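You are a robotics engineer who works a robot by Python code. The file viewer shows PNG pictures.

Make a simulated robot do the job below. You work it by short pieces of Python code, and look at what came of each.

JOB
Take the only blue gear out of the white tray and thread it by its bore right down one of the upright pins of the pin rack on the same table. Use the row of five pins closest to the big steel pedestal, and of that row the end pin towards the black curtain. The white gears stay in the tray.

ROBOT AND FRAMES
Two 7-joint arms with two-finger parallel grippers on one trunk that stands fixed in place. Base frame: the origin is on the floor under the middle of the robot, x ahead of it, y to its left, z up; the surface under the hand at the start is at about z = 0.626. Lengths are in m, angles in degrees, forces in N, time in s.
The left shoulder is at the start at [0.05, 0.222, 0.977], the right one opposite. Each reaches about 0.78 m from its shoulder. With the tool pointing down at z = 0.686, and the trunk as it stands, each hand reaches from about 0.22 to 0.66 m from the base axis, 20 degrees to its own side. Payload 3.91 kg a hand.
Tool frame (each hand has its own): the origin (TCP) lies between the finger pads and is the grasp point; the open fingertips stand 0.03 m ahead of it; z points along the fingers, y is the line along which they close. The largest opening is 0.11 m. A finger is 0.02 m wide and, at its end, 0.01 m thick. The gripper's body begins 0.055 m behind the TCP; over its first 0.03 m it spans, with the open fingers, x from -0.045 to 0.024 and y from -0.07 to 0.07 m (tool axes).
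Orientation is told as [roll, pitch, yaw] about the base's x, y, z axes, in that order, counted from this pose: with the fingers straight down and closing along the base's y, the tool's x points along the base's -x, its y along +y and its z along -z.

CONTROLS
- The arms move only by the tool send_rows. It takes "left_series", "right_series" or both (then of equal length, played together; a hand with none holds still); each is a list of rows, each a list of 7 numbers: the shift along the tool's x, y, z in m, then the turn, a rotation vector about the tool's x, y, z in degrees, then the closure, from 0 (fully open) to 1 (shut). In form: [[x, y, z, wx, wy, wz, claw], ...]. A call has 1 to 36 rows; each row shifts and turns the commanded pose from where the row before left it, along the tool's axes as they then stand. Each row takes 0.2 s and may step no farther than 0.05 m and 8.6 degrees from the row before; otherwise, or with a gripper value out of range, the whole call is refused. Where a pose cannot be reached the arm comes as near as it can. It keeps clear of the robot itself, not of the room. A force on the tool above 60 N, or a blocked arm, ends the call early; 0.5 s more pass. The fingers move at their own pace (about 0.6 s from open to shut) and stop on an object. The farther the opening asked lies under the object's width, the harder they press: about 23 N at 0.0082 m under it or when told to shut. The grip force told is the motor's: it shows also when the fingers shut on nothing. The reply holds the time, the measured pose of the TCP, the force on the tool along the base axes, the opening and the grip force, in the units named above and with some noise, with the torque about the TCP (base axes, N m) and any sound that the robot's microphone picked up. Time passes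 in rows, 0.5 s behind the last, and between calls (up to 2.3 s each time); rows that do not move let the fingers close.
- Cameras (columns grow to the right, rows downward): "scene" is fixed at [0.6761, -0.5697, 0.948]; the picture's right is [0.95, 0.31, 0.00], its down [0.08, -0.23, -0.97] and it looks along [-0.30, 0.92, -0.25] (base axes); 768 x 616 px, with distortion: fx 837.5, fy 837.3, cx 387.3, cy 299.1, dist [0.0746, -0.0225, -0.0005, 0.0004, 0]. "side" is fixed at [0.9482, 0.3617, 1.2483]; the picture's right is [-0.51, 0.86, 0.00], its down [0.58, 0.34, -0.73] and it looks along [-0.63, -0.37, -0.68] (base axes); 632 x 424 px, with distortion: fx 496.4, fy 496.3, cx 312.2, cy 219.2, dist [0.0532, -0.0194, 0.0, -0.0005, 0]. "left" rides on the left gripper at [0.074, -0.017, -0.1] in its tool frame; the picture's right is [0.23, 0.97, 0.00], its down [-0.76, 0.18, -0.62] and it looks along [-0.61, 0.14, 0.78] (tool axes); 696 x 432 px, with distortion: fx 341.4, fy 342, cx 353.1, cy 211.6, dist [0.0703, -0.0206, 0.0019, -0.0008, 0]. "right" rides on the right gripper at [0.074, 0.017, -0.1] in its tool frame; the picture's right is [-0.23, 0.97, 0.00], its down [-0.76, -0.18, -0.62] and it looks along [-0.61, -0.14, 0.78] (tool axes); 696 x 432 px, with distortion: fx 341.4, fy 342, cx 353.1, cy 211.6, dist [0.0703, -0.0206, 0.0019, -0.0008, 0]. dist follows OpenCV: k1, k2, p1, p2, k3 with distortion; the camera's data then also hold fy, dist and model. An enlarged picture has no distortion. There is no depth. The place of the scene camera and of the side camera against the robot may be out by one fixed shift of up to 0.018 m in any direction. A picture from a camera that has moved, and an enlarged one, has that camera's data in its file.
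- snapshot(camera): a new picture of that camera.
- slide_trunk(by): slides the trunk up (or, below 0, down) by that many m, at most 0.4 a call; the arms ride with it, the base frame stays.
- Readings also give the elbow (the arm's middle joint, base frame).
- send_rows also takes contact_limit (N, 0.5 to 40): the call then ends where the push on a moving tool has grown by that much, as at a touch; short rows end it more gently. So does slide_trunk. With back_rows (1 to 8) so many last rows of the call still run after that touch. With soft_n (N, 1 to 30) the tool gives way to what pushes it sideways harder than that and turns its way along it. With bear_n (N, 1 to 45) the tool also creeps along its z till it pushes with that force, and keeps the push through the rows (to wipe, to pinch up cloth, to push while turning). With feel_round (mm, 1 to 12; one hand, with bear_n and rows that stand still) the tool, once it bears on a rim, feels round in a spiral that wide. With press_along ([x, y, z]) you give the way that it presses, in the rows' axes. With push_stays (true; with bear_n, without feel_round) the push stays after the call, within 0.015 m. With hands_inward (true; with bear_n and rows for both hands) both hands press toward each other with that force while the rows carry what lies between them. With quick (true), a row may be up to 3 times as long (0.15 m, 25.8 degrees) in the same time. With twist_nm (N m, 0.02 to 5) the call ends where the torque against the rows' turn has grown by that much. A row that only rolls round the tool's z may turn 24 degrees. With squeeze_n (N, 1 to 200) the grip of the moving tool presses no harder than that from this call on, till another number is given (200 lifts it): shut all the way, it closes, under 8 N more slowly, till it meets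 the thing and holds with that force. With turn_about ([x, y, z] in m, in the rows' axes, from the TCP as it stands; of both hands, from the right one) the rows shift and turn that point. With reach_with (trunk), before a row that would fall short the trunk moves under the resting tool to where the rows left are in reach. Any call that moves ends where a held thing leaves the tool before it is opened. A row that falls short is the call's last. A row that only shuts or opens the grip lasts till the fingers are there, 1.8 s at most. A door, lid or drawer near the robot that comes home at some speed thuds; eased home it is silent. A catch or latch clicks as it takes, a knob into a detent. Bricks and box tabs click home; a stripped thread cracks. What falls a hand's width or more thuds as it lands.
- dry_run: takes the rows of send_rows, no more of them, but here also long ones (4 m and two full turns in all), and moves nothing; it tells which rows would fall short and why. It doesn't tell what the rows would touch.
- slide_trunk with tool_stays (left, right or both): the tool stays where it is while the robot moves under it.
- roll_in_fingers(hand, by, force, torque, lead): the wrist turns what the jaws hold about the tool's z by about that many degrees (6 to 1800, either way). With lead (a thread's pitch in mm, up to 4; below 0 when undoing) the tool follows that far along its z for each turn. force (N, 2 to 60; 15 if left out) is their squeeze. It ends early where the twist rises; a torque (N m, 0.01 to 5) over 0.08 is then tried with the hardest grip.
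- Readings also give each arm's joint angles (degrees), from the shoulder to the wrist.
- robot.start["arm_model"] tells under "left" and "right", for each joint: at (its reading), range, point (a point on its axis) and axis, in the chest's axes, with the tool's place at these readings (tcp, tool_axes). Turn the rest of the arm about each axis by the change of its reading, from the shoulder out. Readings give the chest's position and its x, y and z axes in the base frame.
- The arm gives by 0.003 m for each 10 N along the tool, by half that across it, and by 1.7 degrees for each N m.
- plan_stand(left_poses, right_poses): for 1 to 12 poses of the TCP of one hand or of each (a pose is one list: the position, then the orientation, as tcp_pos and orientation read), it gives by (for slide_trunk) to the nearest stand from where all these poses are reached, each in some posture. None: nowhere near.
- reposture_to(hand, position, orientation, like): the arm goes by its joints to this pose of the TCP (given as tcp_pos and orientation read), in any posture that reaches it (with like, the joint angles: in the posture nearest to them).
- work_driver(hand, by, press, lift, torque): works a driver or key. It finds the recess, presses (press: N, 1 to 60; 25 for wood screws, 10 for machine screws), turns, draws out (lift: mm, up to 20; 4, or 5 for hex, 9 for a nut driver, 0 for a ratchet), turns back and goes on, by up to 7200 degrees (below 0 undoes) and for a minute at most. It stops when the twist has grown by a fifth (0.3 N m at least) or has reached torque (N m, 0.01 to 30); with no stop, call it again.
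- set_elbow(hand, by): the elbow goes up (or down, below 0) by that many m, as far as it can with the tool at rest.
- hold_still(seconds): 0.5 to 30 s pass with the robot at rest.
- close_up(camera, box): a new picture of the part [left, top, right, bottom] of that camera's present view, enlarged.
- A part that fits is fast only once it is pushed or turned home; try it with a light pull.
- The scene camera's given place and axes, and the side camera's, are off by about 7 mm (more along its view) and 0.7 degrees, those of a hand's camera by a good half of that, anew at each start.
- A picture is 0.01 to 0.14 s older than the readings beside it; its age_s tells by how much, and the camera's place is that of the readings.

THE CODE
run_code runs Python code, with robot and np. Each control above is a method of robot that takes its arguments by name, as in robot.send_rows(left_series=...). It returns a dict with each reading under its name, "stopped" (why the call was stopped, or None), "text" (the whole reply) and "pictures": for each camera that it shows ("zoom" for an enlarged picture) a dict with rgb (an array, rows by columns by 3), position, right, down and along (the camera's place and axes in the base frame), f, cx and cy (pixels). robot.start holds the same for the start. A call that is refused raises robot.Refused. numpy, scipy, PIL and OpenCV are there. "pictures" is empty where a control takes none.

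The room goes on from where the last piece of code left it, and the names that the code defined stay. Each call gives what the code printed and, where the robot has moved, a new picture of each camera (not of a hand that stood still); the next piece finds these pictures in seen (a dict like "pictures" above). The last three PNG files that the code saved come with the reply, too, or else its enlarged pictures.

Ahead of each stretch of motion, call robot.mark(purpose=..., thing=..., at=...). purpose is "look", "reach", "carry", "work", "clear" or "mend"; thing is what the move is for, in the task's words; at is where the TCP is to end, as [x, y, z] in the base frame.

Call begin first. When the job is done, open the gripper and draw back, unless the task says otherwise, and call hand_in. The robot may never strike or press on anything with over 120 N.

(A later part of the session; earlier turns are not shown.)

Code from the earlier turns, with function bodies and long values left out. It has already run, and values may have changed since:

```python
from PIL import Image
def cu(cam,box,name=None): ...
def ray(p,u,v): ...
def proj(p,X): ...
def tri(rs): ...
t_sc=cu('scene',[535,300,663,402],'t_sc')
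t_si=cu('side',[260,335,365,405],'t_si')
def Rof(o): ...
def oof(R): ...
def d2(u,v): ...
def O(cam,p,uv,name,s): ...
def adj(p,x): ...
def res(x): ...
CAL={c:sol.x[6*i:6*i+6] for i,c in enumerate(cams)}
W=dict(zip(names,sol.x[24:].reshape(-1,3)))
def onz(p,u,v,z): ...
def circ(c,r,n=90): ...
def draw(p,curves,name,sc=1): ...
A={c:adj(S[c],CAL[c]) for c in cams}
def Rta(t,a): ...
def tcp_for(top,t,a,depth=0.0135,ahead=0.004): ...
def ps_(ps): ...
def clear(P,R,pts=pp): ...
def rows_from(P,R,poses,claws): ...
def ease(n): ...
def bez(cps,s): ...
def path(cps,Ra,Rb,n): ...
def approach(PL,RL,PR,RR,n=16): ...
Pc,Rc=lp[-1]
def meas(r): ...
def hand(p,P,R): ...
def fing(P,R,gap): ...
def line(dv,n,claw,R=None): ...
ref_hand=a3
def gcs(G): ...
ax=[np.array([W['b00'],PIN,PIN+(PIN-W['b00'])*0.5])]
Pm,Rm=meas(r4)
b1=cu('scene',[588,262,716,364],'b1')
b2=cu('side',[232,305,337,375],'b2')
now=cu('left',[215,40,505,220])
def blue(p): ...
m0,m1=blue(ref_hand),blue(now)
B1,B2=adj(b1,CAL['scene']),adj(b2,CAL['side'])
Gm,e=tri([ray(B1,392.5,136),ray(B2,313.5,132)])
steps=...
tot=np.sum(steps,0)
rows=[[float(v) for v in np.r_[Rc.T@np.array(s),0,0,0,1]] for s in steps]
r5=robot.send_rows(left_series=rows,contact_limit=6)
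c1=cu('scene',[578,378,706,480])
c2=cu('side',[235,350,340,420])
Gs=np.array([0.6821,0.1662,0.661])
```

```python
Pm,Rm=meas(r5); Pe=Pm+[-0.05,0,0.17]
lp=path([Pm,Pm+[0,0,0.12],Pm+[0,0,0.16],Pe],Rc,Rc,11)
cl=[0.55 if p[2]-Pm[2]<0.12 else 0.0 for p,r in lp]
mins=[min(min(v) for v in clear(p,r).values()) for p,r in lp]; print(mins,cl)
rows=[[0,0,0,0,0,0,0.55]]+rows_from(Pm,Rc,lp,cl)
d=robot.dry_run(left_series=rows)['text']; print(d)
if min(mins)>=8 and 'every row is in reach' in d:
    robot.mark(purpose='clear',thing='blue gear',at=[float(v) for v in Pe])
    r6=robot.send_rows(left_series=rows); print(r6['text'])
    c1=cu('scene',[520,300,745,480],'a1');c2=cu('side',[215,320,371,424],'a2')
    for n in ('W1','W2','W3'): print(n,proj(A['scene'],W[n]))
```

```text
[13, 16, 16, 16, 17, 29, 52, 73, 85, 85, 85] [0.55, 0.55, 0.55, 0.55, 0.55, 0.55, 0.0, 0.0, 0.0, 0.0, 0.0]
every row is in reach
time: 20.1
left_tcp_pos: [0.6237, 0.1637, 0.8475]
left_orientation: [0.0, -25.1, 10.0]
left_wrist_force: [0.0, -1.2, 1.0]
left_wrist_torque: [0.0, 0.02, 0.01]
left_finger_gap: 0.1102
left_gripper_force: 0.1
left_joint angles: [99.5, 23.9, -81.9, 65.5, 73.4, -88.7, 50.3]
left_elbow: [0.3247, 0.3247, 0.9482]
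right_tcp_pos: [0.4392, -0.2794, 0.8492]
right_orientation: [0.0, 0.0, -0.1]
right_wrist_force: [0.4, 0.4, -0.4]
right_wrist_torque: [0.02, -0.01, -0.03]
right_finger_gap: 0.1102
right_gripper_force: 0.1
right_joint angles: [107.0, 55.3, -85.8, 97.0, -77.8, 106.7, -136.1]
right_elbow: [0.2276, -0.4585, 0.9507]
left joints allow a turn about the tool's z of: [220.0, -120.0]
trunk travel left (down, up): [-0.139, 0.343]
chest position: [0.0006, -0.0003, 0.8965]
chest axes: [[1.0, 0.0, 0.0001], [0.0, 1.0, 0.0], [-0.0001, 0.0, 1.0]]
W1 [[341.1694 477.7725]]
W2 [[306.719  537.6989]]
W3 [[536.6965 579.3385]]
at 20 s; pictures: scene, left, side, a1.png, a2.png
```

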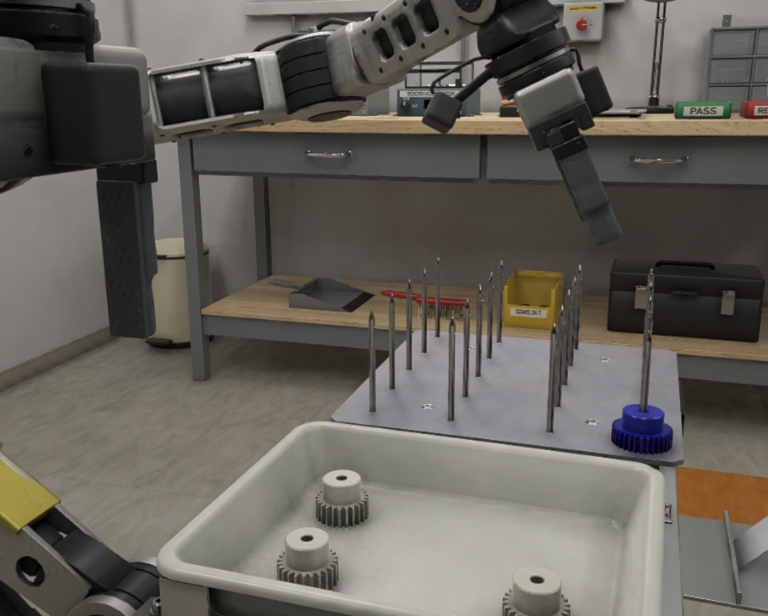

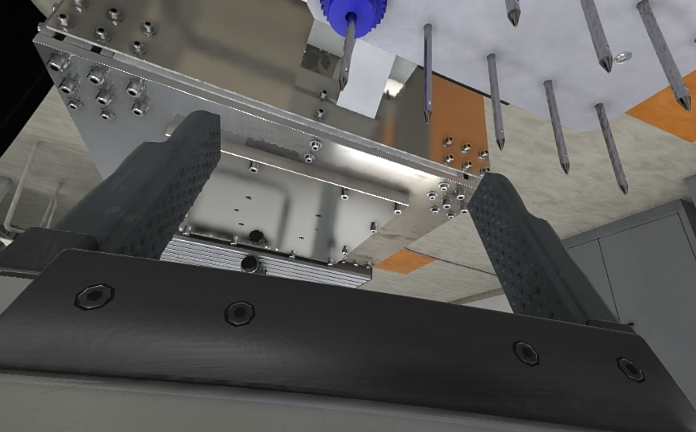

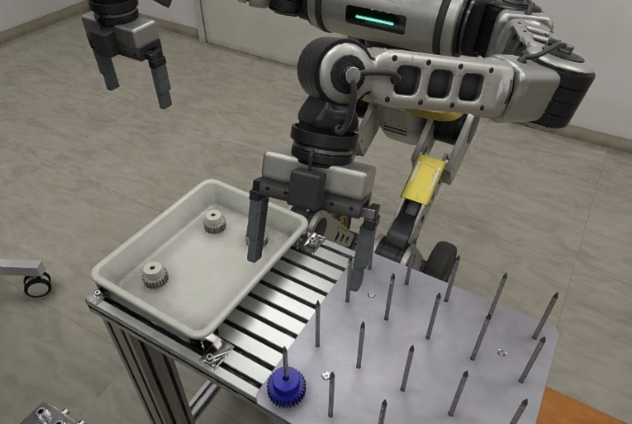

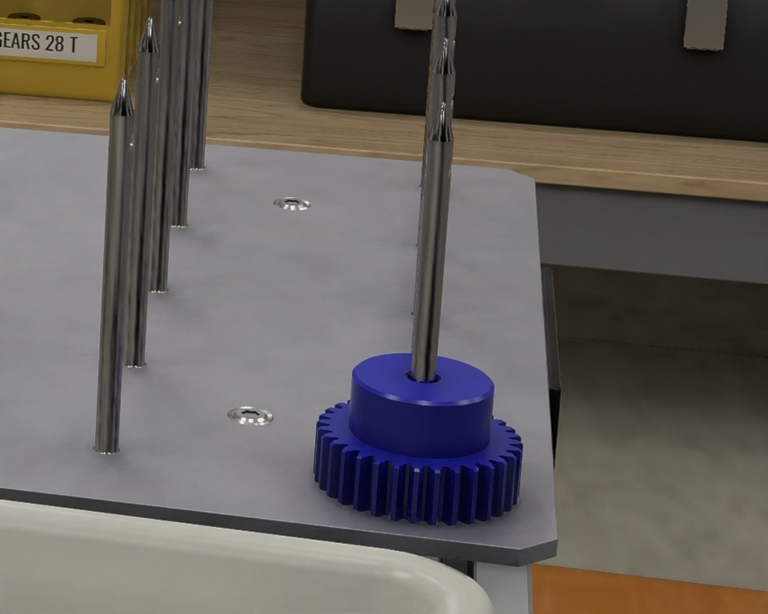

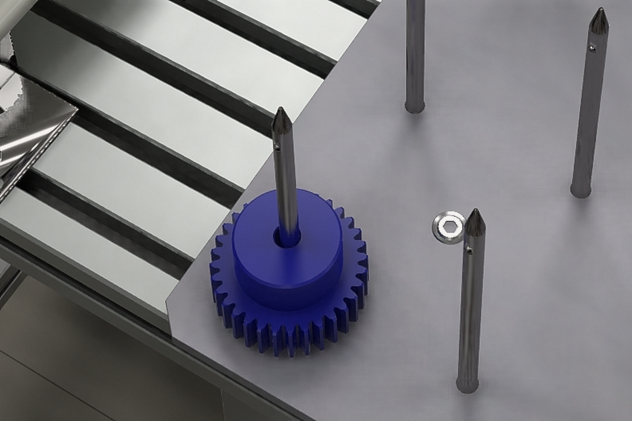

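Request:
hand_in()

```text
Handed in.
```

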